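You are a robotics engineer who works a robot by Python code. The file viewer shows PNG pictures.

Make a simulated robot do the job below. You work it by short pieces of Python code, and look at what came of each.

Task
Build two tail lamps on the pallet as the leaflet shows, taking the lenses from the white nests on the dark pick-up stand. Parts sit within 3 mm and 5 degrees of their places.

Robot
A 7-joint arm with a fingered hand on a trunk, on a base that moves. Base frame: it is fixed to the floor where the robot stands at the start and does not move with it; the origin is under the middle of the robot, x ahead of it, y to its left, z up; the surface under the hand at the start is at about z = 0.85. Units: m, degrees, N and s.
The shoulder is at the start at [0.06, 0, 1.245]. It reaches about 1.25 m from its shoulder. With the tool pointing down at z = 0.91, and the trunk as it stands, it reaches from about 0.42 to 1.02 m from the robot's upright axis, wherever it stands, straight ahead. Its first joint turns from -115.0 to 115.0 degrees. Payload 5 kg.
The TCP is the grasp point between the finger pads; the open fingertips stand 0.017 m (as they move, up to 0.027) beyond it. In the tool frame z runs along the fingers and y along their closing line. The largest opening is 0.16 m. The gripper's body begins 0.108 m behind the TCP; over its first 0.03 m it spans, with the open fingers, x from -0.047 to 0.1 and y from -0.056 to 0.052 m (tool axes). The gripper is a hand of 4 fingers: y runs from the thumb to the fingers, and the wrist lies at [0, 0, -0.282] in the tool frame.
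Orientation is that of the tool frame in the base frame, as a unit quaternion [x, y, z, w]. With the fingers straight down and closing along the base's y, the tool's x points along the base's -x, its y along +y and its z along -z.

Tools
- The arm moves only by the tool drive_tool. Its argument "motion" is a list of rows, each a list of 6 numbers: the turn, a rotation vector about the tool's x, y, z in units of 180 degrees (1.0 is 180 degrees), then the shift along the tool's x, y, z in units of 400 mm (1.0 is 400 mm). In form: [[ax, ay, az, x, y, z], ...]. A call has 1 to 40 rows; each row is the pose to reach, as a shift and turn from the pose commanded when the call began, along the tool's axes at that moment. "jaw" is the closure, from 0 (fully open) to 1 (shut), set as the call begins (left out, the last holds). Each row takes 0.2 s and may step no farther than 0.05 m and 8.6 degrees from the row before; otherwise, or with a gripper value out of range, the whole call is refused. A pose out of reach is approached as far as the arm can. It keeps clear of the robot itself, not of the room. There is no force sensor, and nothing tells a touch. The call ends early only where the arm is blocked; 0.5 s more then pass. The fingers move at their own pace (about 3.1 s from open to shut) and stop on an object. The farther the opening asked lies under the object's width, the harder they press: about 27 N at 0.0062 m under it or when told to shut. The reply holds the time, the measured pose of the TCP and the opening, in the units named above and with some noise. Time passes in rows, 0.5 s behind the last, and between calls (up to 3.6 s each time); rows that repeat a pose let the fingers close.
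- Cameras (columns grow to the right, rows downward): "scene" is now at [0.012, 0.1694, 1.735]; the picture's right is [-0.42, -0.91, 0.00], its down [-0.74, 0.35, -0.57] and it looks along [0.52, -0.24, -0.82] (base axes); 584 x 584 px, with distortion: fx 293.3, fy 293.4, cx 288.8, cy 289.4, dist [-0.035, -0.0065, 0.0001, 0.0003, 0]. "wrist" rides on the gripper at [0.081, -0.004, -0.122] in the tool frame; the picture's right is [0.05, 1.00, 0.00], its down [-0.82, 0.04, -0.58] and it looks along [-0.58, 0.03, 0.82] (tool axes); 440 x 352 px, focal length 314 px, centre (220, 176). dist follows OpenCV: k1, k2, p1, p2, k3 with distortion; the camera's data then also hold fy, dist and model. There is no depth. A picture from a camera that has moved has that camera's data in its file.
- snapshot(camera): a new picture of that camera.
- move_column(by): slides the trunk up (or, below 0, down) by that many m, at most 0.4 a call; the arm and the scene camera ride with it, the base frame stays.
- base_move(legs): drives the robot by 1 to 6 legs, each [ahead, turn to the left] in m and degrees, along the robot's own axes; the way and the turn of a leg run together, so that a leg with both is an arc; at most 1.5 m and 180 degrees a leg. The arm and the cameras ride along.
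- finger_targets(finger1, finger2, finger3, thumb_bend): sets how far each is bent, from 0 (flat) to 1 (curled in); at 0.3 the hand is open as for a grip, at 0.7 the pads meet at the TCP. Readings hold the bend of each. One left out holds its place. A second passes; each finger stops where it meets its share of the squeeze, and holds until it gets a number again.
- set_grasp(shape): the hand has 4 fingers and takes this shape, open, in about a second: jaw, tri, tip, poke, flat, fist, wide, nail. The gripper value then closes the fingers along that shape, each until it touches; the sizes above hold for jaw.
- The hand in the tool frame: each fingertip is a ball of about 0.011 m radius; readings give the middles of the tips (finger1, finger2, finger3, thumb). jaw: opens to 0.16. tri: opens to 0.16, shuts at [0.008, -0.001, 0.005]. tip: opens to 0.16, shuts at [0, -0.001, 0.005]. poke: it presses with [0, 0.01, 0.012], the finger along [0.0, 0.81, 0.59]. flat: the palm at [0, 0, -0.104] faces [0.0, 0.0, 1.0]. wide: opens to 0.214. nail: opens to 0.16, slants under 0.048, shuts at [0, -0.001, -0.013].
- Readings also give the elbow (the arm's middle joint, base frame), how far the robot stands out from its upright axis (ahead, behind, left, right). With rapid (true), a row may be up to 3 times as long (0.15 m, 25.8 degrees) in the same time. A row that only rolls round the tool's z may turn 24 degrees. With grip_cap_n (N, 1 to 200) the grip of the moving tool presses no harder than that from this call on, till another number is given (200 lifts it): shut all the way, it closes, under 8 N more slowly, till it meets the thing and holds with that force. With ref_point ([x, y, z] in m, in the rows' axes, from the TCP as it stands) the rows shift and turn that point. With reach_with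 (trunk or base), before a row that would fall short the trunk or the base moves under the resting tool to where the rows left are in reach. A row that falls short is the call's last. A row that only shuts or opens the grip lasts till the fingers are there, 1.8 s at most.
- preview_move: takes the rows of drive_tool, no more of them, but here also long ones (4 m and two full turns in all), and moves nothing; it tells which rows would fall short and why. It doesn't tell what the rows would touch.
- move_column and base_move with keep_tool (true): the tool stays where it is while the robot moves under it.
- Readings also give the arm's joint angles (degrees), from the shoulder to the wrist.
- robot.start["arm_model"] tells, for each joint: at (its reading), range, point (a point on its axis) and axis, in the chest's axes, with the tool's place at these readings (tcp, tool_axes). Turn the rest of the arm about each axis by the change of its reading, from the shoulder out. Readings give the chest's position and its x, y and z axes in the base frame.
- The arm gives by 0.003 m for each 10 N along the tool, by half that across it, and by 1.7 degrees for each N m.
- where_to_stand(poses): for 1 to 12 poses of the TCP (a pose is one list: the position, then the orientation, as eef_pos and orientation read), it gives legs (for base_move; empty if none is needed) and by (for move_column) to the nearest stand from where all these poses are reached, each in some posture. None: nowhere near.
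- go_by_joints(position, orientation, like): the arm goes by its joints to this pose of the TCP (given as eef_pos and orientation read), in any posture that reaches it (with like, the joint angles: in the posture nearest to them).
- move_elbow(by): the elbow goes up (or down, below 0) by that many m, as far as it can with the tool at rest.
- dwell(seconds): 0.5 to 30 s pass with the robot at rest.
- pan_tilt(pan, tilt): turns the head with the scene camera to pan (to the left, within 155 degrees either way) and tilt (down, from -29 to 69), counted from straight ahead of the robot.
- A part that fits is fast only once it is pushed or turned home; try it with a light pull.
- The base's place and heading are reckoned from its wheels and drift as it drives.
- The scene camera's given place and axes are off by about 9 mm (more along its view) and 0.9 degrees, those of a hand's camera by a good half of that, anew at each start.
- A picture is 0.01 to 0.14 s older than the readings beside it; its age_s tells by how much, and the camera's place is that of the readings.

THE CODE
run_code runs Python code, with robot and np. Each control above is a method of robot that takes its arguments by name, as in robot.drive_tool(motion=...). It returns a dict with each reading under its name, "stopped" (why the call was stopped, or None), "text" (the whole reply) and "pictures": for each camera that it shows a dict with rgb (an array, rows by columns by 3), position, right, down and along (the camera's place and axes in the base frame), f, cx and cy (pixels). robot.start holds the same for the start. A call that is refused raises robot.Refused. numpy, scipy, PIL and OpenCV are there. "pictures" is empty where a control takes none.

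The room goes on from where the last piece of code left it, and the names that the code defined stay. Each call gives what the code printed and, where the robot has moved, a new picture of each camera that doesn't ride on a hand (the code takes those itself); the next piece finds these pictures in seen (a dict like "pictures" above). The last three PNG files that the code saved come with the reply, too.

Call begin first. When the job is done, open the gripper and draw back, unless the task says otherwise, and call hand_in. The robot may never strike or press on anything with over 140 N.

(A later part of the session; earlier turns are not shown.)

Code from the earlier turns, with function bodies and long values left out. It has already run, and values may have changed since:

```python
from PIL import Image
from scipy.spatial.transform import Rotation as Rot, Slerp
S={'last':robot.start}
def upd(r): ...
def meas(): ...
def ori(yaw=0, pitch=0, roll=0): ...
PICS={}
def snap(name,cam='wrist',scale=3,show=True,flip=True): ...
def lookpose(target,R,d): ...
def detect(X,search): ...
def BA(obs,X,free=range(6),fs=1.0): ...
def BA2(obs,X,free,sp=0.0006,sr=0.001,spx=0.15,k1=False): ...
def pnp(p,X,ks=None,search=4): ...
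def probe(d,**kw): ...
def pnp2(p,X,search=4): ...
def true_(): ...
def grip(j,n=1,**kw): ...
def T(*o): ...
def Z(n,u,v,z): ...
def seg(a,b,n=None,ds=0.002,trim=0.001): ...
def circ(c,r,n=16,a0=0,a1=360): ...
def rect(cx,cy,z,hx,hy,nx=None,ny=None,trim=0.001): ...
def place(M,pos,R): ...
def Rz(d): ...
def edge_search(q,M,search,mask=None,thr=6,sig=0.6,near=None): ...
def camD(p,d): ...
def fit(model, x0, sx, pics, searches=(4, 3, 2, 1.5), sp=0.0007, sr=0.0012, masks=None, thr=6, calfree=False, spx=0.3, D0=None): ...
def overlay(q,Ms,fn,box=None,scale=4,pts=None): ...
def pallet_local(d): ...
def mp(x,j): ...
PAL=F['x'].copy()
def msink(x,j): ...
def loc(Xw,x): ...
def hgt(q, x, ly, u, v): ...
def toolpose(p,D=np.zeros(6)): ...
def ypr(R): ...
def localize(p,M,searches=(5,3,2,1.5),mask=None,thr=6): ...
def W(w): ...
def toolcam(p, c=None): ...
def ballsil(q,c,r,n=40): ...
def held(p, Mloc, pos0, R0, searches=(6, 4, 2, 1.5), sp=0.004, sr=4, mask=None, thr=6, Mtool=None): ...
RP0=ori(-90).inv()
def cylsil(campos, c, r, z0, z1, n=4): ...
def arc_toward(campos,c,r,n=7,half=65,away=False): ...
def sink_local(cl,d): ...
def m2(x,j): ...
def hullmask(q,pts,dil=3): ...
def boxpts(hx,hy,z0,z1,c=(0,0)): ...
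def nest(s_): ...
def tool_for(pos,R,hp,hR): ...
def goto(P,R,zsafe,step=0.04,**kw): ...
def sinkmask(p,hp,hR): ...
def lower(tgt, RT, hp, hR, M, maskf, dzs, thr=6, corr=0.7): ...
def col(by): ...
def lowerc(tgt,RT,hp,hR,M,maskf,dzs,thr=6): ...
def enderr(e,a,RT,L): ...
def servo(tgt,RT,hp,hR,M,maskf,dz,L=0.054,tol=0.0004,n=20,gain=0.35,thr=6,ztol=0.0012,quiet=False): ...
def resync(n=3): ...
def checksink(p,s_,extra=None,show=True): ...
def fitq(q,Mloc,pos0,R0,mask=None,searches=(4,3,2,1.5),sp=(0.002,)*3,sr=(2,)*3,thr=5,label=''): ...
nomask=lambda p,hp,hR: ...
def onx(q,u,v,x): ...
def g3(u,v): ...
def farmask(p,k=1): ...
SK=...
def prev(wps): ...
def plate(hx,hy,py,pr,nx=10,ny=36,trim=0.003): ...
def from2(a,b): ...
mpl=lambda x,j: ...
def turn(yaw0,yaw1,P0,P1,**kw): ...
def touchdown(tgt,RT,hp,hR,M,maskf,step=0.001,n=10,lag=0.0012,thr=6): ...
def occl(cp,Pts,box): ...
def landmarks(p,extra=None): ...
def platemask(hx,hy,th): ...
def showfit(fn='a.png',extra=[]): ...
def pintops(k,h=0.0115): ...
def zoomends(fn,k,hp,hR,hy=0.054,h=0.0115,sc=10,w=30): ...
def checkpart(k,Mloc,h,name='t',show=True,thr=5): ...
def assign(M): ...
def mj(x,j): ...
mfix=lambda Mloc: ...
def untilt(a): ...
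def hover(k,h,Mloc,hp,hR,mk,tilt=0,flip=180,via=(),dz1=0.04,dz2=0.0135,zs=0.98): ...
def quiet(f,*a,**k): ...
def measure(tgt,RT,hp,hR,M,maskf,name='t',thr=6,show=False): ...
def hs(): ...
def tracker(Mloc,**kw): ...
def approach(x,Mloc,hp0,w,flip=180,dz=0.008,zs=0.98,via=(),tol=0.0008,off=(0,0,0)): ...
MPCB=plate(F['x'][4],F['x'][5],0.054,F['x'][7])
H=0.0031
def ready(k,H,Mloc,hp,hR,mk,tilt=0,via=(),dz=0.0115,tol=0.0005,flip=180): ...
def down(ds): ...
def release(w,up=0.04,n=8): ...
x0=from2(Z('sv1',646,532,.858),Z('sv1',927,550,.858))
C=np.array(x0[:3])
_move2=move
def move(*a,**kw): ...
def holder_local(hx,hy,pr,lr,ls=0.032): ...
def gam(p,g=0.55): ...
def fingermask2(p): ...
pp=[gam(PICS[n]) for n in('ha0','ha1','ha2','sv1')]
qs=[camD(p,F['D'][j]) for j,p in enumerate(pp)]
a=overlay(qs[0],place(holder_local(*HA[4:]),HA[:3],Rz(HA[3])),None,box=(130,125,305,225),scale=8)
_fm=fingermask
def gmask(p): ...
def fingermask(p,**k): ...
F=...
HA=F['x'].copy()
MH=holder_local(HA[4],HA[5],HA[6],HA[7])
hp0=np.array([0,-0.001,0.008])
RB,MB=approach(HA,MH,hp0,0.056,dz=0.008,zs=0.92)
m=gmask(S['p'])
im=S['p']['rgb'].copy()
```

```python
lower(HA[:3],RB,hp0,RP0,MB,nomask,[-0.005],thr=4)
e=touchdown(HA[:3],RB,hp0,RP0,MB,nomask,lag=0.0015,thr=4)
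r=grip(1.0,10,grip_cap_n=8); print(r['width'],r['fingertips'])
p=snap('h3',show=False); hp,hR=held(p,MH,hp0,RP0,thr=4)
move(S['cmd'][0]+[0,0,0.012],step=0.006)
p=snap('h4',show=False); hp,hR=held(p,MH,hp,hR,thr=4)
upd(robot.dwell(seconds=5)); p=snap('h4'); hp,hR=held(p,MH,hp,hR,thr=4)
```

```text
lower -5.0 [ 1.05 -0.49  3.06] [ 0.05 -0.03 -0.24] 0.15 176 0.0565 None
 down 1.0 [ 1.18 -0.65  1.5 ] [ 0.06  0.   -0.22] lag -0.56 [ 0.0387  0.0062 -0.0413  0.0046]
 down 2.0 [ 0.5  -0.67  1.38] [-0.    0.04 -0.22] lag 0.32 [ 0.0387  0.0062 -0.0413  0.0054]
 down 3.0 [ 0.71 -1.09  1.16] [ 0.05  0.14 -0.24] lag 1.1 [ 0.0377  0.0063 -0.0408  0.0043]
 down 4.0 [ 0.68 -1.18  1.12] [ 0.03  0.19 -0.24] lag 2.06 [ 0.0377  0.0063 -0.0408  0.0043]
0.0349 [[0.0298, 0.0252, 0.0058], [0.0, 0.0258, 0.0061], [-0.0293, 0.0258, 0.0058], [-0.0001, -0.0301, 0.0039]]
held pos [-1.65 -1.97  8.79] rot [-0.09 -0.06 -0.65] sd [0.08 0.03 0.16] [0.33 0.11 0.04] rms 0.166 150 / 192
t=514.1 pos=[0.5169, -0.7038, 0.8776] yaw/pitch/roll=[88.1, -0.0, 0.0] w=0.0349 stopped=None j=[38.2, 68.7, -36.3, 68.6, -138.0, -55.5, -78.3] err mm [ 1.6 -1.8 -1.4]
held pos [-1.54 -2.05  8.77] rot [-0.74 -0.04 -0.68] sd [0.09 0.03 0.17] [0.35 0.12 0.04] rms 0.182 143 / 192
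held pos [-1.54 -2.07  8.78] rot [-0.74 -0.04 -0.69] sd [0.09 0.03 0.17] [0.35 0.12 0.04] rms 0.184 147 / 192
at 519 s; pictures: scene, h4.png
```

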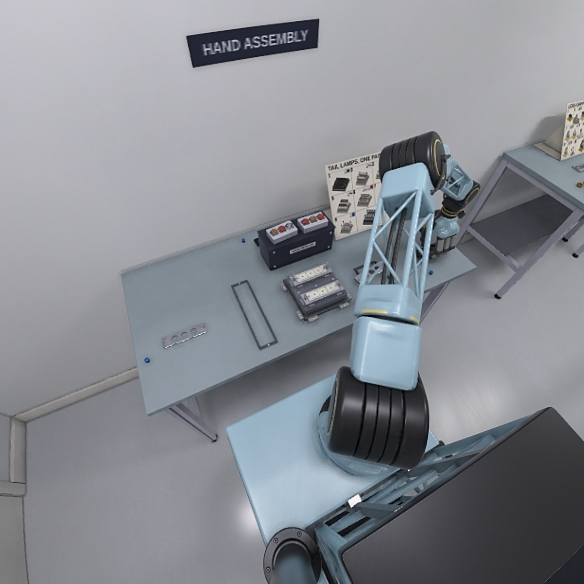

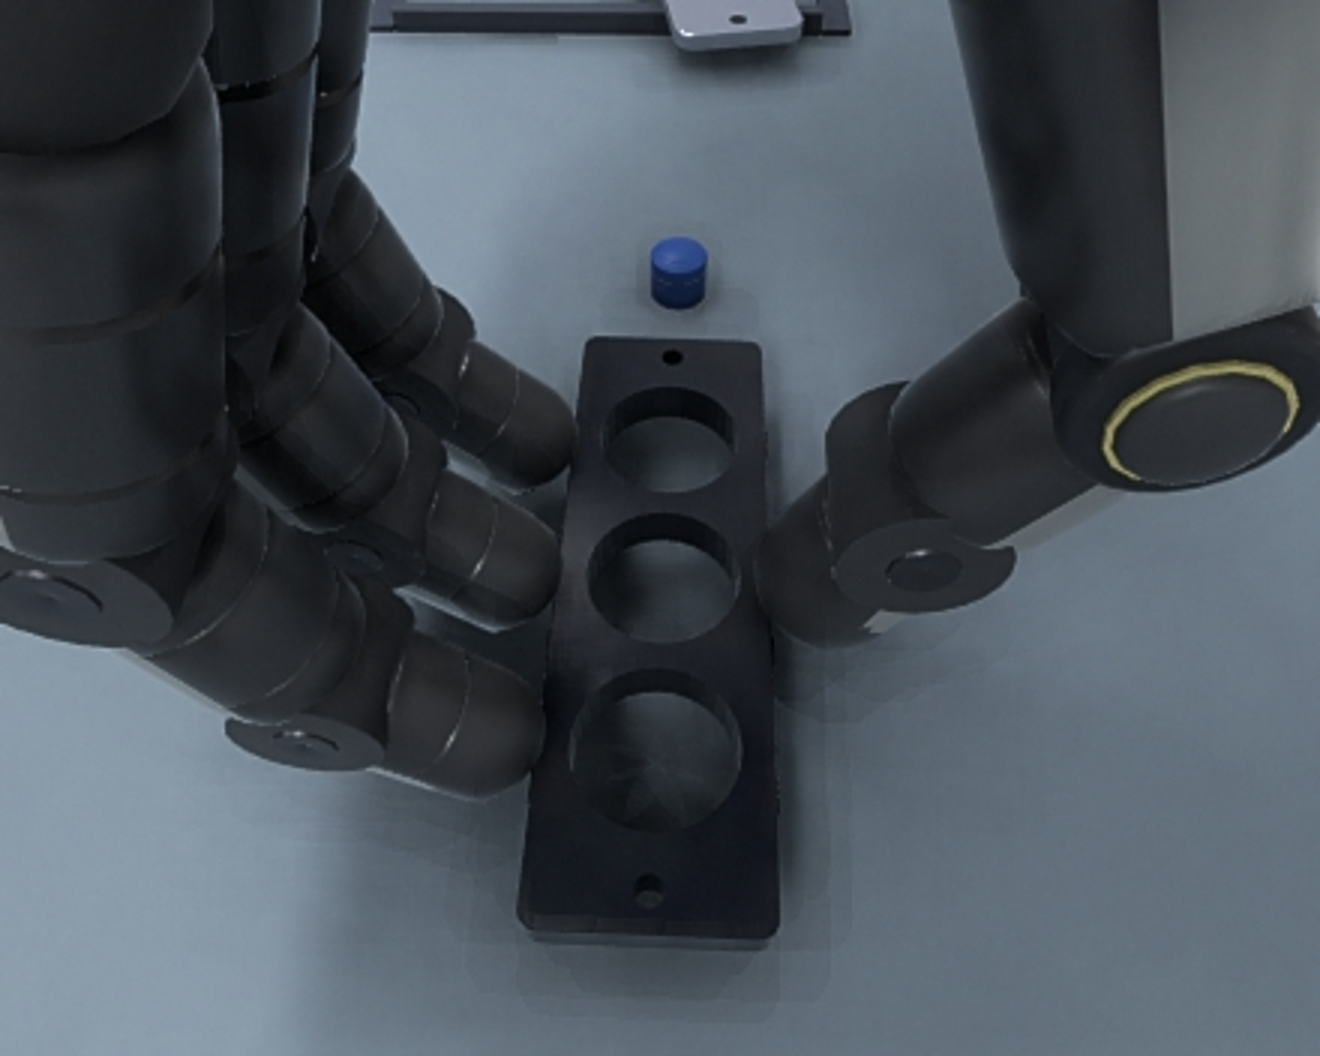

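```python
def holder_held(hp,hR):
    cl=hR.inv().apply(toolcam(PICS['h4'])['position']-hp)
    M=holder_local(HA[4],HA[5],0.00205,0.0136)
    near=np.sign(cl[1]); M=M[~(M[:,1]*near>0.0595)]
    return np.vstack([M]+[arc_toward(cl,(0,i*0.032,-0.010),0.0136,9,45,away=True) for i in(-1,0,1)])
MH2=holder_held(hp,hR)
k=1; H=0.0131; pm=platemask(.0205,.06,0.010); mk=lambda p,hp,hR: pm(p,hp,hR)|_fm(p)
S['track']=None
tgt,RT,hp,hR=hover(k,H,MH2,hp,hR,mk,dz1=0.037,zs=0.99,via=[([0.55,-0.40,0.99],ori(90))])
hp,hR=held(S['p'],MH2,hp,hR,thr=4)
showfit(extra=[place(place(MH2,hp,hR),*S['true'])])
```

```text
t=526.6 pos=[0.5831, -0.1908, 0.9677] yaw/pitch/roll=[89.0, 0.1, -0.6] w=0.0349 stopped=None j=[-10.1, 39.0, -37.2, 120.3, -136.8, -34.1, -57.0] err mm [-0.2  0.8 -2.6]
held pos [-1.75 -2.15  9.21] rot [-0.97 -0.17 -0.72] sd [0.1  0.03 0.18] [0.35 0.11 0.04] rms 0.215 164 / 209
 servo 0 [-1.37  0.08 33.95] [0.14 0.5  0.05] end 1.42 0.19 99
 servo 1 [-0.15  0.78 33.73] [0.18 0.32 0.23] end 0.86 0.21 81
held pos [-1.77 -2.12  9.21] rot [-0.81 -0.17 -0.69] sd [0.1  0.03 0.18] [0.37 0.11 0.04] rms 0.226 170 / 209
at 527 s; pictures: scene, a.png
```

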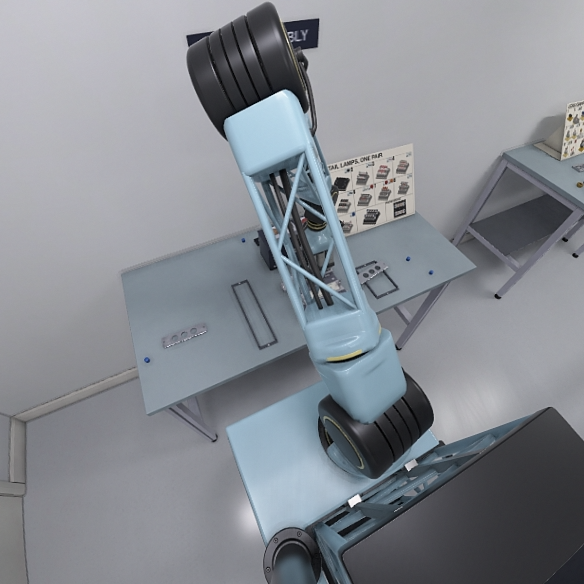

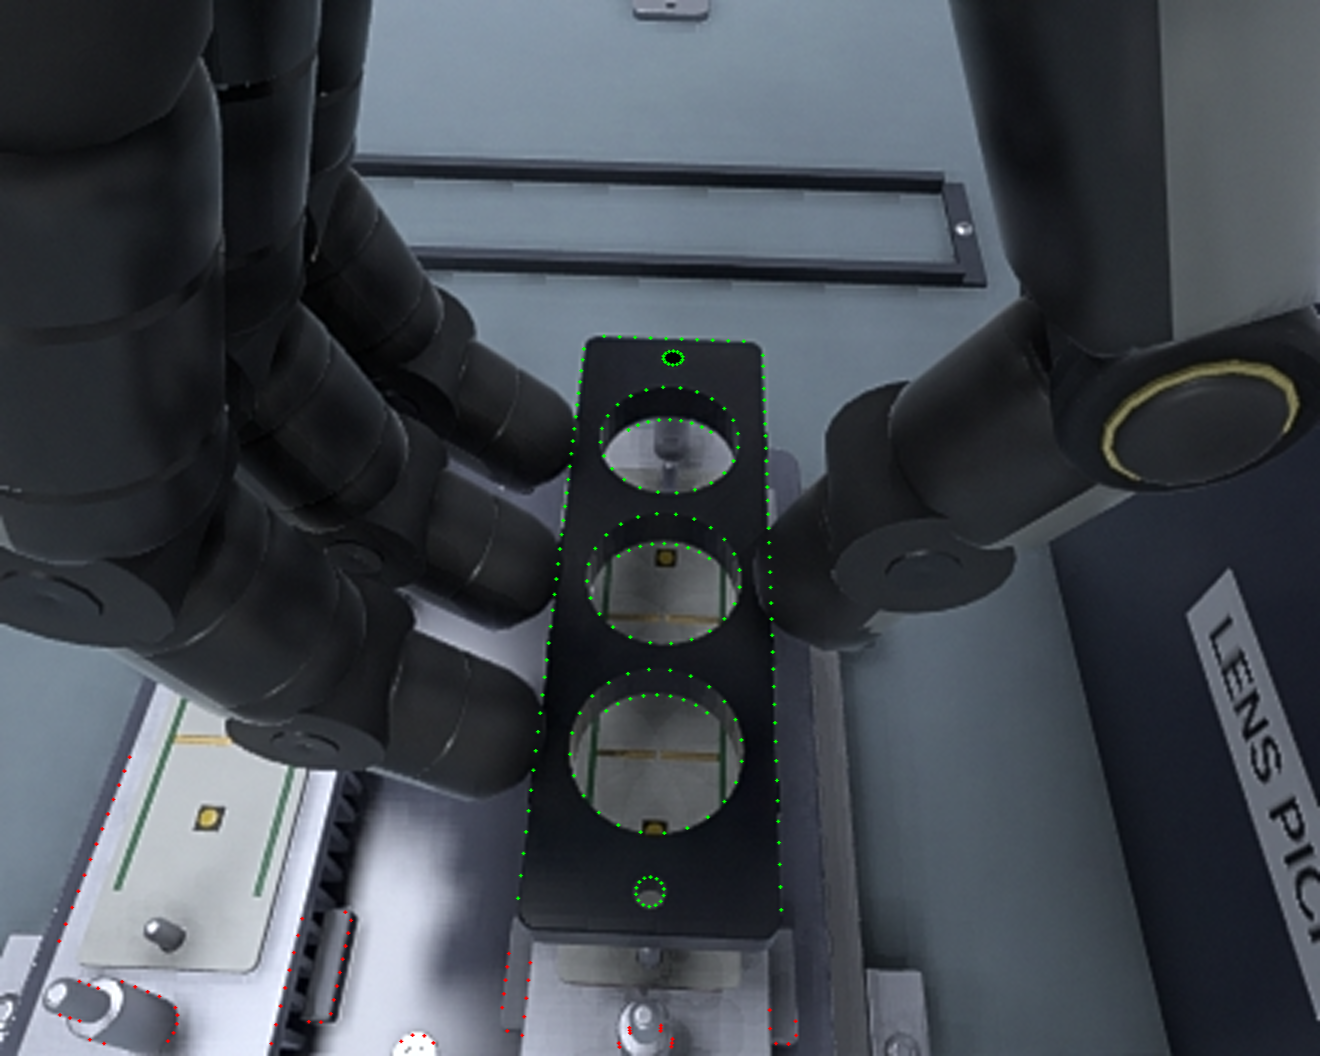

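```python
S['held']=(hp,hR); S['track']=tracker(MH2,thr=4)
lower(tgt,RT,hp,hR,landmarks,mk,[-0.011,-0.010])
ok,e,a=servo(tgt,RT,hp,hR,landmarks,mk,0.0105,tol=0.0004,n=30,gain=0.3,quiet=True); print(ok,hs())
showfit(extra=[pintops(k,0.011)]); zoomends('b.png',k,*S['held'],h=0.011)
```

```text
lower -11.0 [-2.000e-02  2.300e-01  2.236e+01] [-0.42 -0.01  0.39] 0.21 92 0.0341 None
 lower -10.0 [-0.98 -0.1  13.07] [-0.32  0.06  0.23] 0.2 100 0.0341 None
 servo 0 [-0.98 -0.1  13.07] [-0.31  0.03  0.23] end 1.2 0.21 98
 servo 1 [ 0.07  0.21 10.52] [-0.38 -0.66  0.2 ] end 0.33 0.23 102
True held [-2.69 -1.98 10.47] [ 0.19  0.45 -0.83]
at 530 s; pictures: scene, a.png, b.png
```

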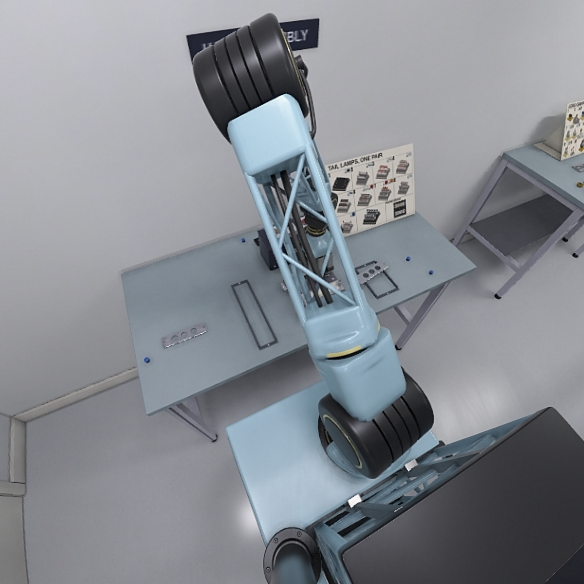

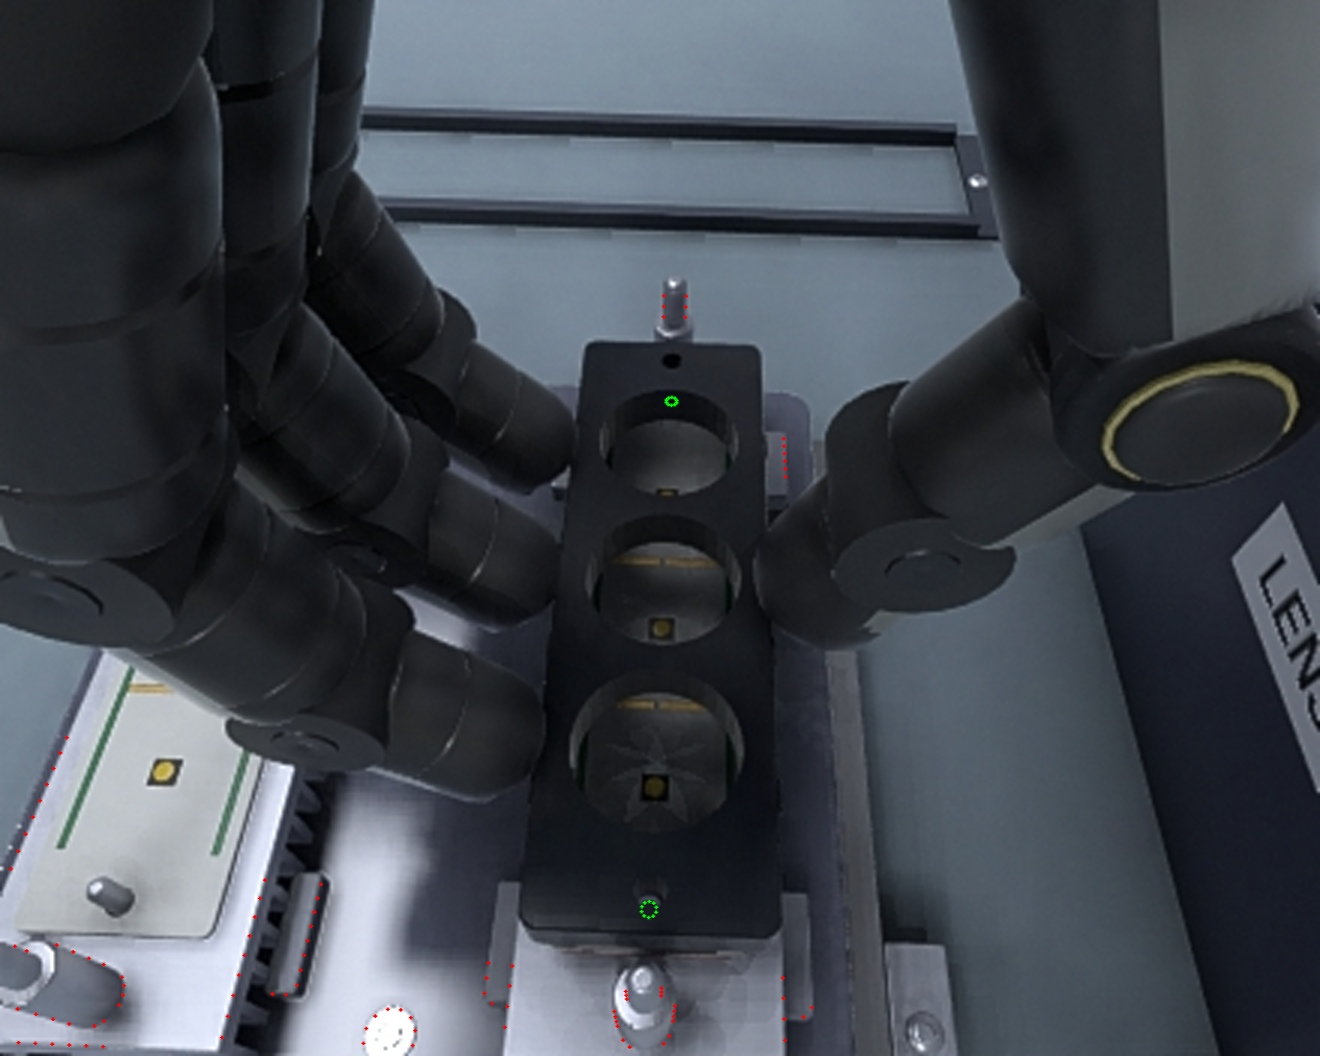

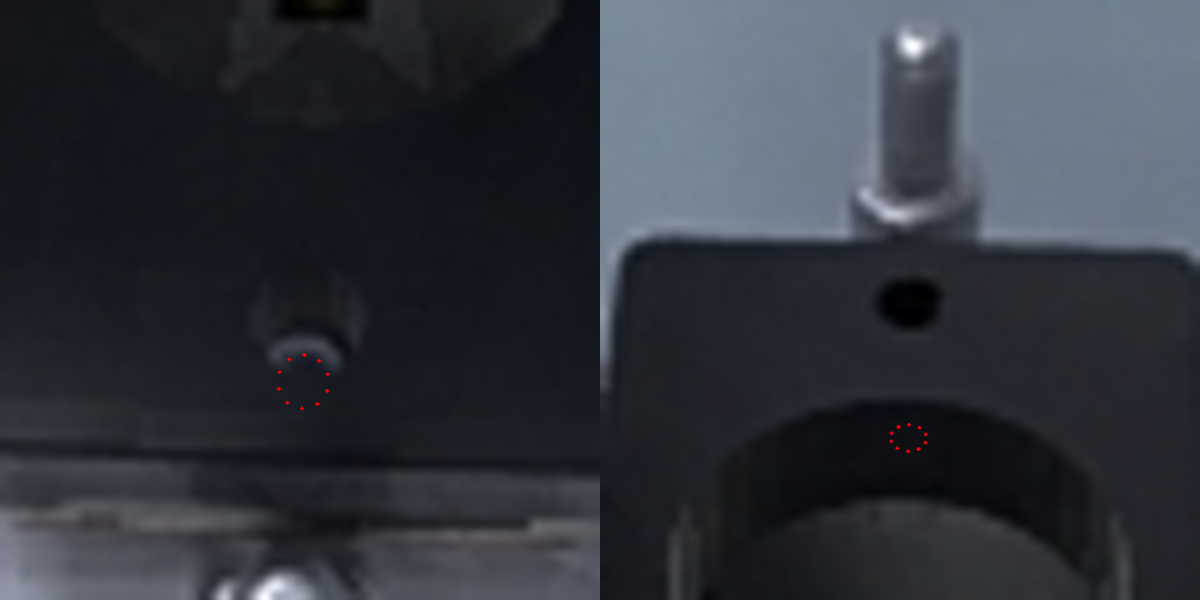

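```python
hpA=np.array([-1.7,-2.1,9.2])/1e3; hRA=Rot.from_rotvec(np.radians([-0.5,-0.1,-0.7]))*RP0
def tracker_x(Mloc,hpA,hRA,**kw):
    def f(p,hp,hR):
        return quiet(held,p,Mloc,np.r_[hpA[0],hp[1:]],hR,searches=(3,2,1.5),sp=(0.00002,0.003,0.003),sr=(1,2,2),**kw)
    return f
S['track']=tracker_x(MH2,hpA,hRA,thr=4); S['held']=(hpA+[0,0,0.001],hRA)
ok,e,a=servo(tgt,RT,*S['held'],landmarks,mk,0.010,tol=0.00045,n=30,gain=0.3); print(ok,hs())
if ok:
    down([-0.003,-0.002]); zoomends('b.png',k,*S['held'],h=0.011)
```

```text
servo 0 [ 0.13 -0.86 12.05] [-0.76 -0.44  0.24] end 0.94 0.25 99
 servo 1 [-0.78 -0.1   9.18] [-0.6  -0.31  0.31] end 1.07 0.23 101
 servo 2 [-0.82 -0.17  9.47] [-0.66 -0.51  0.3 ] end 1.11 0.23 98
 servo 3 [-0.27 -0.73  9.49] [-1.1  -0.28 -0.28] end 0.9 0.23 106
 servo 4 [ 0.37 -0.21  9.85] [-1.17 -0.29 -0.  ] end 0.43 0.24 102
True held [-1.71 -2.08  9.13] [ 0.03  0.86 -0.95]
 col -3.0 [ 0.51 -0.21  7.58] [-0.56  0.02  0.14] 0.2 91 0.0341 None
    held [-1.7  -2.01  8.76] [-0.34  0.32 -1.07]
 col -2.0 [ 0.16 -0.13  6.11] [-0.11 -0.17  0.06] 0.22 105 0.0341 None
    held [-1.71 -2.08  8.96] [-0.12 -0.09 -0.92]
at 533 s; pictures: scene, b.png
```

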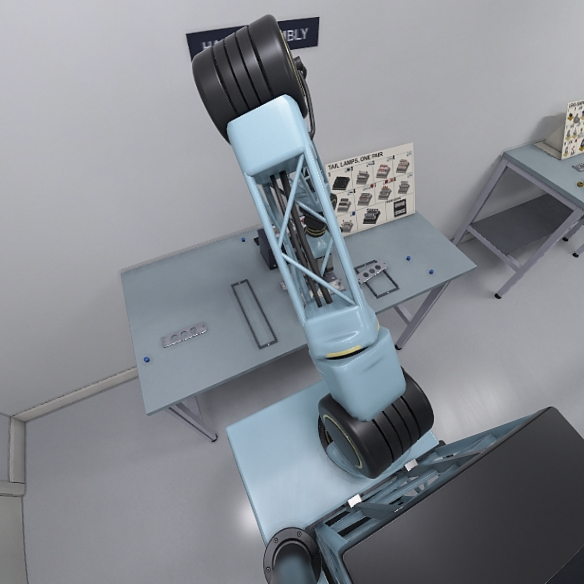

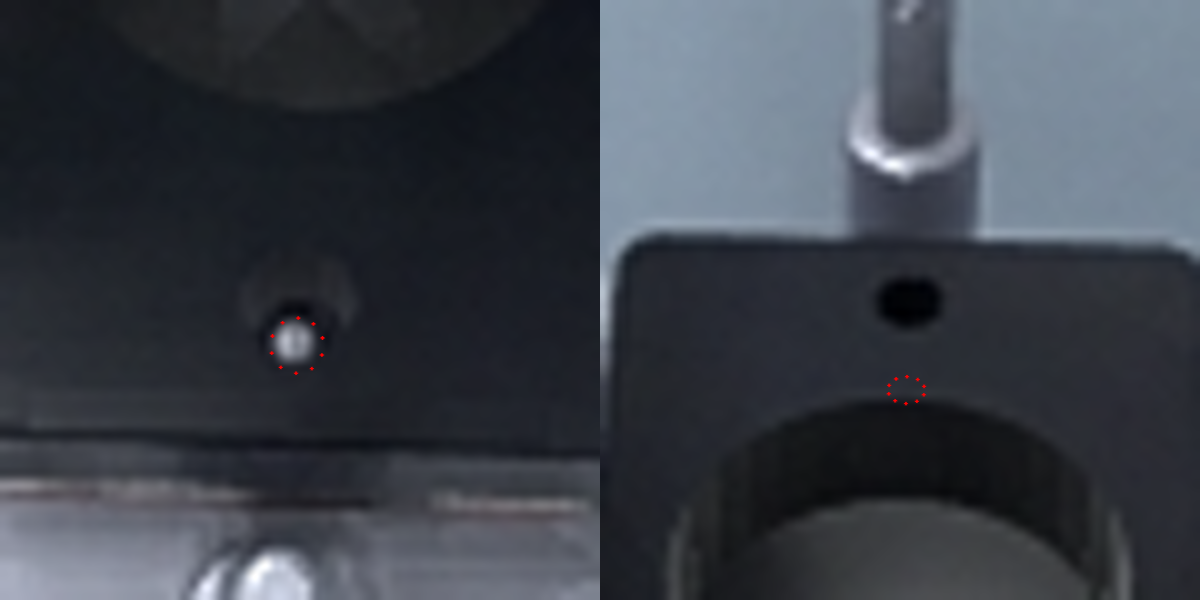

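```python
down([-0.002,-0.002,-0.0015,-0.001]); zoomends('b.png',k,*S['held'],h=0.011)
```

```text
col -2.0 [ 0.11 -0.17  6.01] [-0.26 -0.09 -0.08] 0.22 88 0.0342 None
    held [-1.7  -1.99  8.36] [-0.35  0.07 -0.82]
 col -2.0 [ 0.16 -0.23  4.81] [-0.44 -0.44  0.01] 0.25 100 0.0341 None
    held [-1.71 -1.86  7.82] [ 0.06  0.16 -0.88]
 col -1.5 [ 0.19 -0.25  4.25] [-0.36 -0.12  0.02] 0.2 111 0.0349 None
    held [-1.71 -1.84  7.74] [-0.3   0.01 -0.89]
 col -1.0 [ 0.18 -0.22  3.85] [-0.25 -0.23 -0.02] 0.23 103 0.0349 None
    held [-1.71 -1.89  7.91] [-0.28 -0.08 -0.85]
at 536 s; pictures: scene, b.png
```

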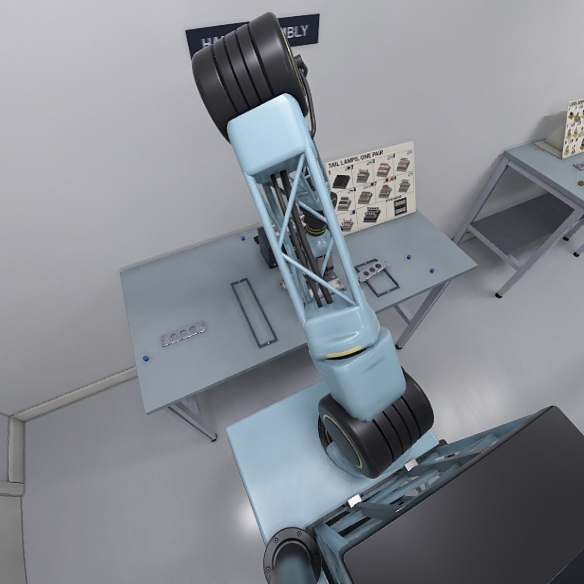

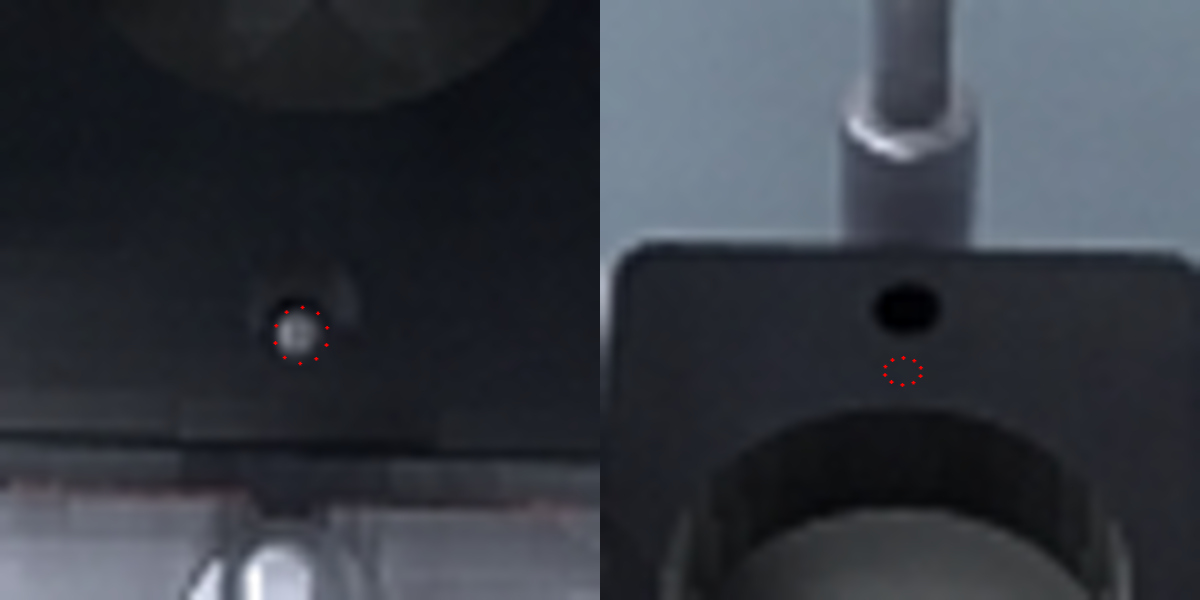

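```python
col(0.002); S['col']+=0.002
S['track']=None
r=grip(W(0.052),6); p=snap('t',show=False)
e,a,F=measure(tgt,RT,*S['held'],landmarks,mk); q=camD(S['p'],F['D'][0])
fitq(q,MH2,tgt+[0,0,0.003],RT,mask=gmask(S['p']),thr=4,searches=(6,4,2,1.5),sp=(.0003,.0003,.004))
release(0.052,0.03); S['stack'][1]=0.016; S['stackw'][1]=0.019
p=snap('t2'); F=localize(p,landmarks(p),mask=gmask(p)|_fm(p)); q=camD(p,F['D'][0])
fitq(q,MH2,tgt+[0,0,0.003],RT,mask=gmask(p),thr=4,searches=(6,4,2,1.5),sp=(.0003,.0003,.004))
```

```text
dpos [ 0.8   0.61 -0.39] drot [ 0.51  4.83 -0.05] rms 0.209 188 / 209
0.0522
t=542.0 pos=[0.5834, -0.1911, 0.9722] yaw/pitch/roll=[88.5, -0.2, -0.5] w=0.0522 stopped=None j=[-10.9, 38.7, -37.9, 120.1, -137.6, -34.7, -55.7] err mm [-1.8 -0.3 -2.1]
 dpos [ 0.85  0.64 -0.65] drot [ 0.61  4.89 -0.04] rms 0.171 192 / 209
at 542 s; pictures: scene, t2.png
```

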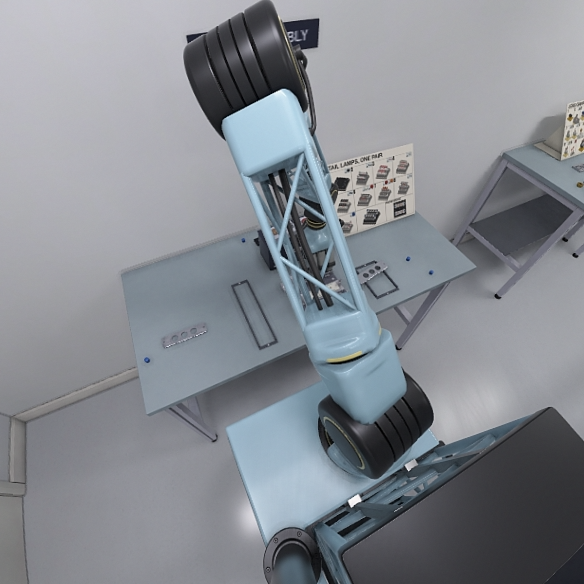

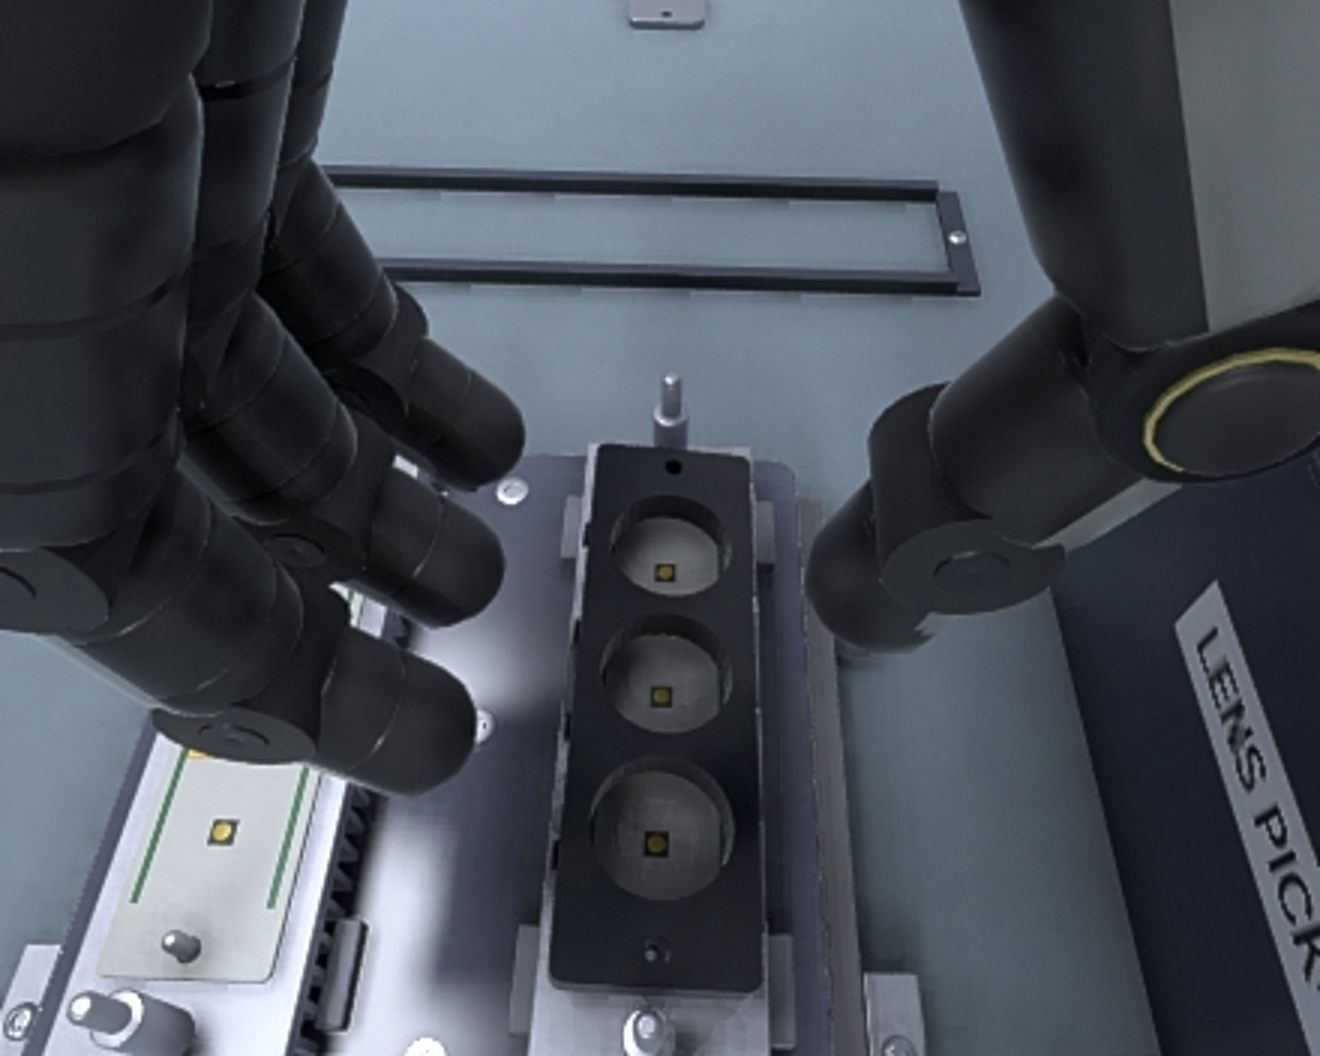

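```python
S['dark']=False
move(S['cmd'][0]+[0,0,0.02],verbose=False,jaw=0.0,hold=6)
C=SK[1][0]+[0,0,0.008]
R=ori(88,30); P=lookpose(C+[0,-0.06,0],R,0.20); print(P,prev([(P+[0,0,.04],ori(88,10)),(P,R)])[:60])
R2=ori(15,12); P2=lookpose(C,R2,0.235); print(P2,prev([(P2+[0,0,.03],ori(50,10)),(P2,R2)])[:200])
move(wps=[(P2+[0,0,.03],ori(50,10)),(P2,R2)],hold=2); p=snap('v0',show=False)
Image.fromarray(gam(p)['rgb'][::-1,::-1][110:250,95:345]).resize((1500,840),Image.BICUBIC).save('a.png')
```

```text
[ 0.5857211  -0.30058508  0.93786545] every row is in reach
fingertips at the last pose, as now be
[ 0.52065135 -0.21061627  0.97628337] every row is in reach
fingertips at the last pose, as now bent (base frame): [[0.47, -0.133, 0.963], [0.498, -0.123, 0.969], [0.526, -0.117, 0.974], [0.544, -0.299, 0.971]]
t=546.7 pos=[0.5205, -0.2122, 0.9757] yaw/pitch/roll=[14.8, 11.9, -0.5] w=0.16 stopped=None j=[-8.1, 34.7, -43.0, 133.3, -106.0, -31.8, -21.1] err mm [-0.2 -1.6 -0.6]
at 547 s; pictures: scene, a.png
```

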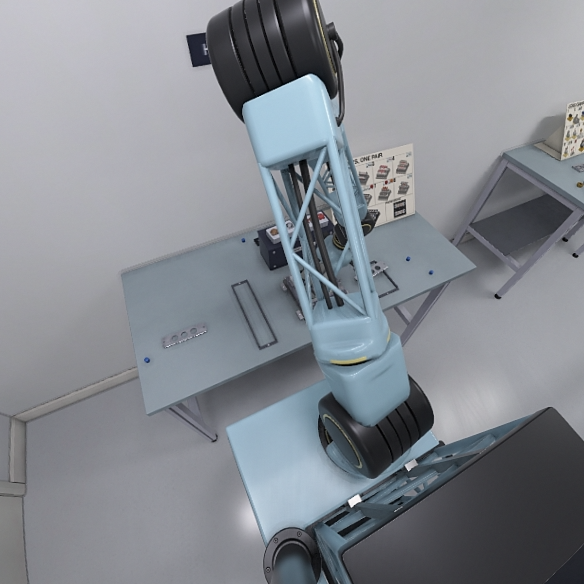

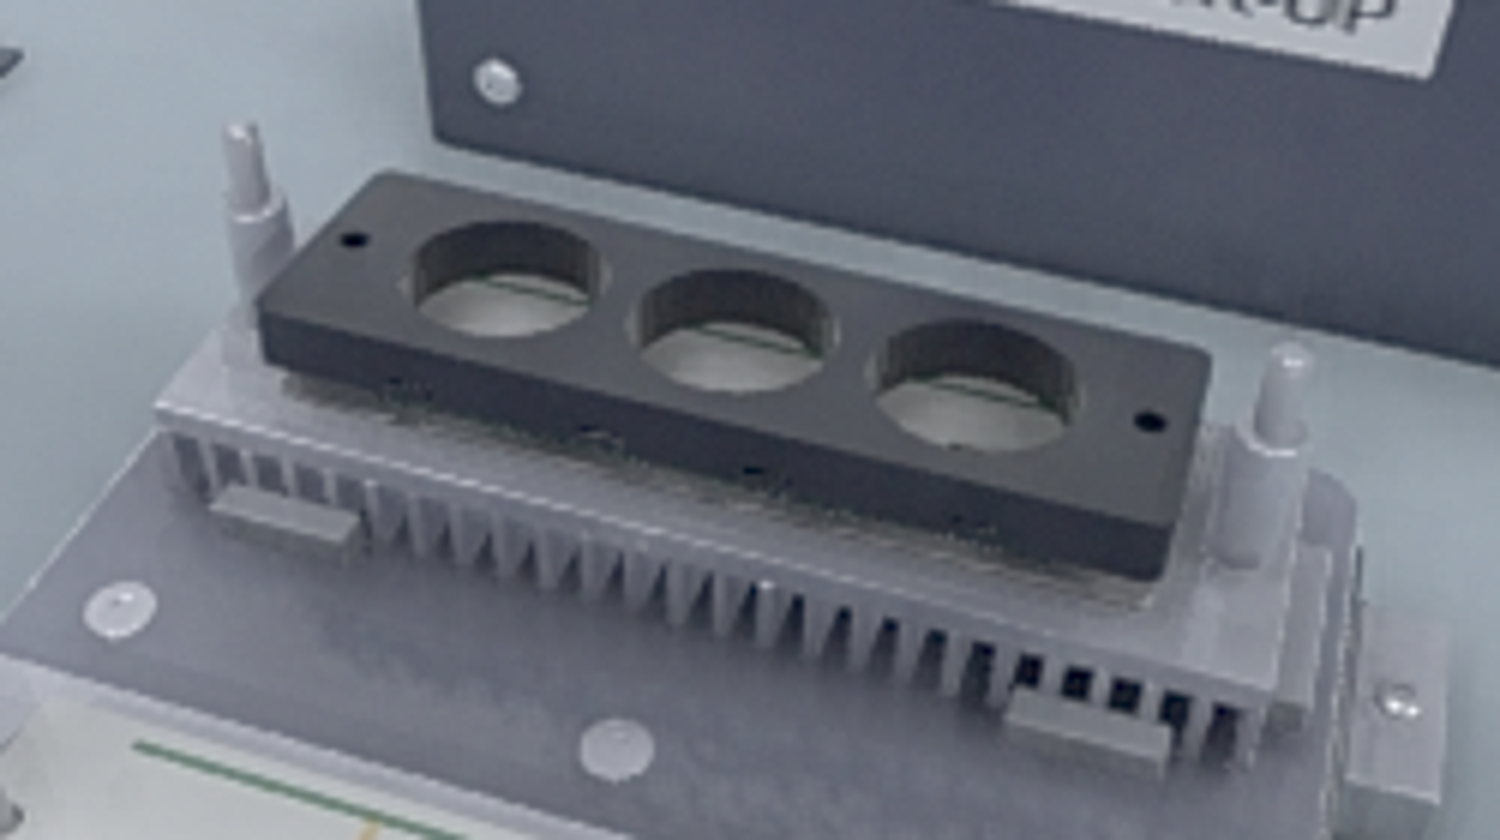

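```python
move(SK[1][0]+[-0.01,0,0.085],ori(0,0))
upd(robot.set_grasp(shape='tip')); r=grip(W(0.010),18,grip_cap_n=200); print(r['width'],r['fingertips'])
Rp=ori(PAL[3],0); hpP=np.array([0,-0.001,0.0185]); hRP=Rp.inv()*SK[1][1]
tgtP=SK[1][0]+[-0.002,0,0.0131]
Pt,_=tool_for(tgtP+[0,0,0.02],SK[1][1],hpP,hRP); move(Pt,Rp,step=0.015)
S['dark']=True; S['track']=None
ok,e,a=servo(tgtP,SK[1][1],hpP,hRP,landmarks,nomask,0.009,tol=0.001,quiet=True); showfit()
```

```text
t=547.7 pos=[0.5734, -0.1899, 0.995] yaw/pitch/roll=[-0.2, -0.3, 0.2] w=0.16 stopped=None j=[-23.4, 44.1, -55.4, 120.8, -126.1, -45.3, 23.2] err mm [-2.1  0.2 -1.4]
0.0096 [[0.0298, 0.1221, -0.0133], [0.0, 0.0149, 0.0056], [-0.0304, 0.1247, -0.0155], [-0.0001, -0.0186, 0.0042]]
t=556.3 pos=[0.5823, -0.1891, 0.9621] yaw/pitch/roll=[0.1, -0.2, 0.0] w=0.0096 stopped=None j=[-21.2, 47.2, -52.0, 119.8, -122.6, -43.2, 21.2] err mm [-1.2  0.  -0.9]
 servo 0 [-2.04  0.47 19.75] [-0.02  0.19  0.31] end 2.39 0.2 223
 servo 2 [ 0.39 -0.7   8.84] [-0.04  0.04 -0.18] end 0.9 0.2 219
at 558 s; pictures: scene, a.png
```

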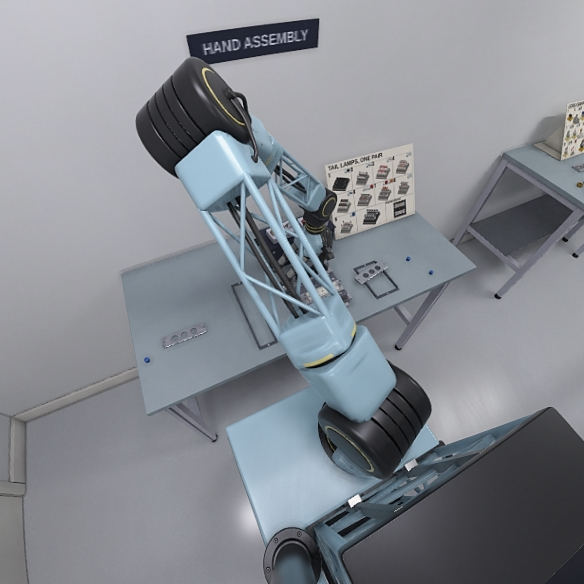

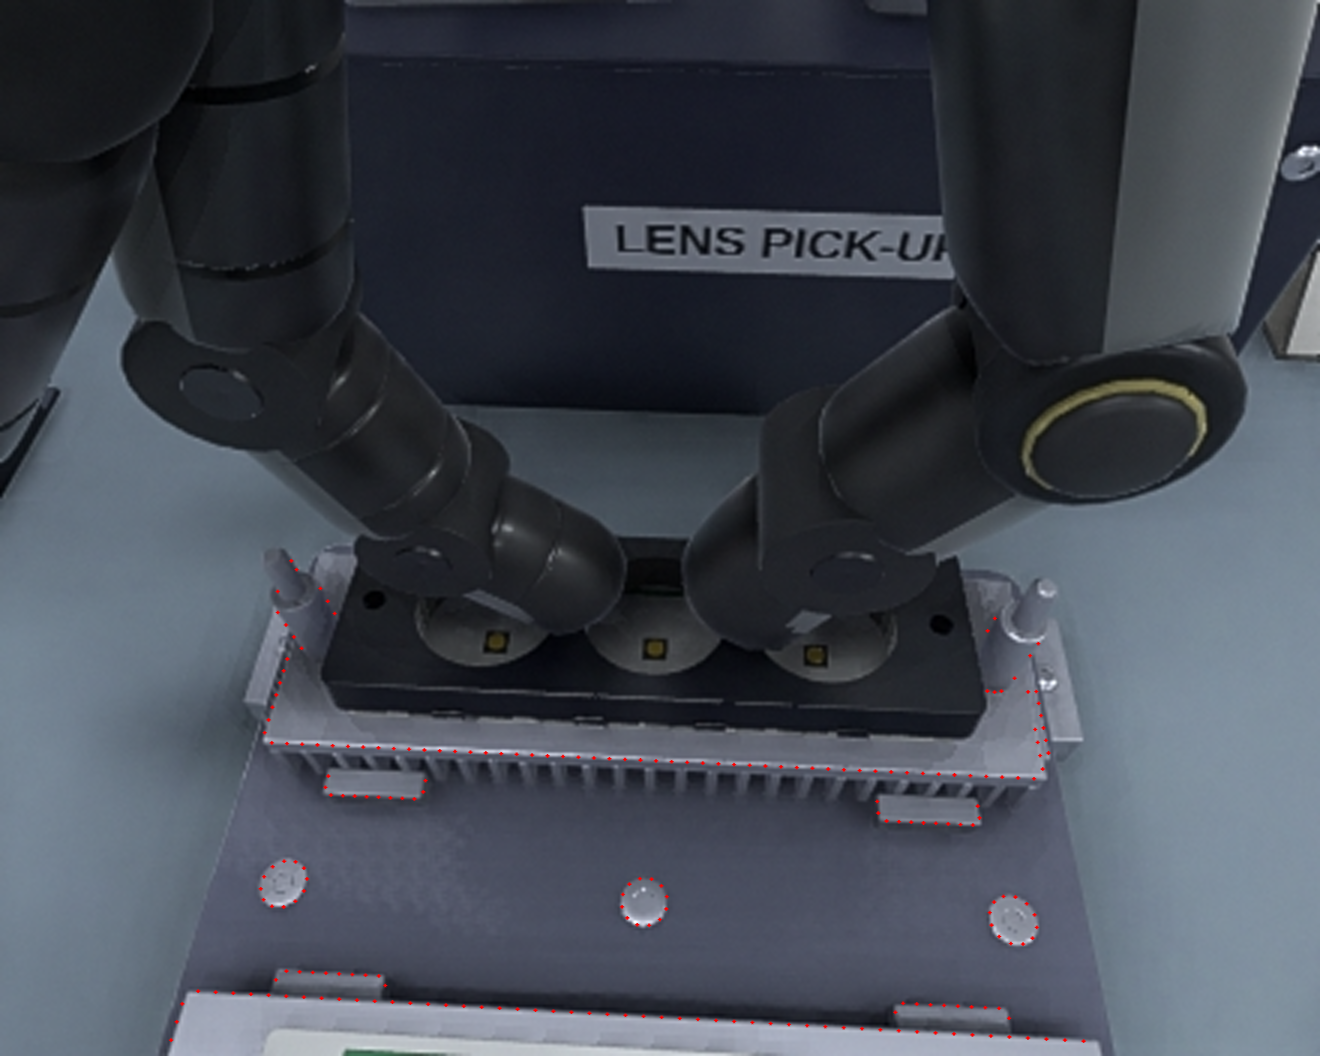

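```python
def holder_seen(q,c,R):
    cl=R.inv().apply(q['position']-c); M=holder_local(HA[4],HA[5],0.00205,0.0136); o=[M]
    sx=np.sign(cl[0])
    if abs(cl[0])>0.04:
        for a,b in((-.056,-.043),(-.033,-.017),(-.008,.008),(.017,.033),(.043,.056)): o.append(seg([sx*.019,a,-.01],[sx*.019,b,-.01],6))
    return np.vstack(o)
def hfit(k,st,label=''):
    q=camD(S['p'],S['F']['D'][0]); c=SK[k][0]+[0,0,0.0131]
    po=quiet(fitq,q,holder_seen(q,c,SK[k][1]),*st,mask=gmask(S['p']),thr=4,searches=(5,3,2,1.5),sp=(.0006,.0006,.003),sr=(1.5,3,.5))
    print(label,'   holder',np.round((po[0]-c)*1e3,2),np.round(np.degrees((po[1]*SK[k][1].inv()).as_rotvec()),2)); return po
st=(SK[1][0]+[0.0005,0,0.0155],Rot.from_euler('y',3,degrees=True)*SK[1][1]); st=hfit(1,st)
tot=0
for d in (-0.005,-0.002,-0.002,-0.002,-0.002,-0.002):
    e,a=lowerc(tgtP,SK[1][1],hpP,hRP,landmarks,nomask,[d]); S['col']+=d; tot+=d; st=hfit(1,st,f'cmd {8.84+tot*1e3:.1f}'); print(np.array(S['last']['fingertips'])[[1,3]].ravel())
showfit(extra=[place(holder_local(HA[4],HA[5],0.00205,0.0136),*st)])
```

```text
holder [ 1.09 -0.17  4.3 ] [-0.14  1.5  -0.06]
 col -5.0 [ 0.41 -0.47  4.74] [-0.12  0.05 -0.19] 0.21 224 0.0096 None
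cmd 3.8    holder [ 0.15 -0.57  3.7 ] [ 1.   -0.16  0.36]
[ 0.      0.0149  0.0056 -0.0001 -0.0186  0.0042]
 col -2.0 [ 0.46 -0.85  4.3 ] [-0.2   0.04 -0.22] 0.21 222 0.0097 None
cmd 1.8    holder [-0.25 -0.3   4.3 ] [ 0.15 -4.67  0.01]
[ 0.      0.0149  0.0056 -0.0002 -0.0165  0.0046]
 col -2.0 [-0.06 -1.85  3.27] [-0.32 -0.05 -0.28] 0.2 216 0.0105 None
cmd -0.2    holder [-0.08 -0.16  3.48] [-0.02 -1.67 -0.16]
[ 0.      0.0149  0.0056 -0.0002 -0.0165  0.0046]
 col -2.0 [ 0.3  -1.41  1.41] [-0.34  0.08 -0.25] 0.2 218 0.0098 None
cmd -2.2    holder [ 0.27 -0.12  1.67] [ 0.69 -1.16 -0.15]
[ 0.0003  0.0136  0.0065 -0.0002 -0.0165  0.0046]
 col -2.0 [ 0.2  -1.39  1.48] [-0.49 -0.04 -0.25] 0.18 217 0.0097 None
cmd -4.2    holder [0.22 0.14 1.61] [ 0.17 -1.21 -0.32]
[ 0.0001  0.0148  0.0058 -0.0002 -0.0165  0.0046]
 col -2.0 [ 0.69 -0.98 -2.42] [ 0.08 -0.03 -0.36] 0.21 215 0.0111 None
cmd -6.2    holder [ 0.58  0.26 -0.44] [-0.9   1.1  -0.01]
[ 0.0007  0.0145  0.0053 -0.0001 -0.0194  0.0047]
at 562 s; pictures: scene, a.png
```

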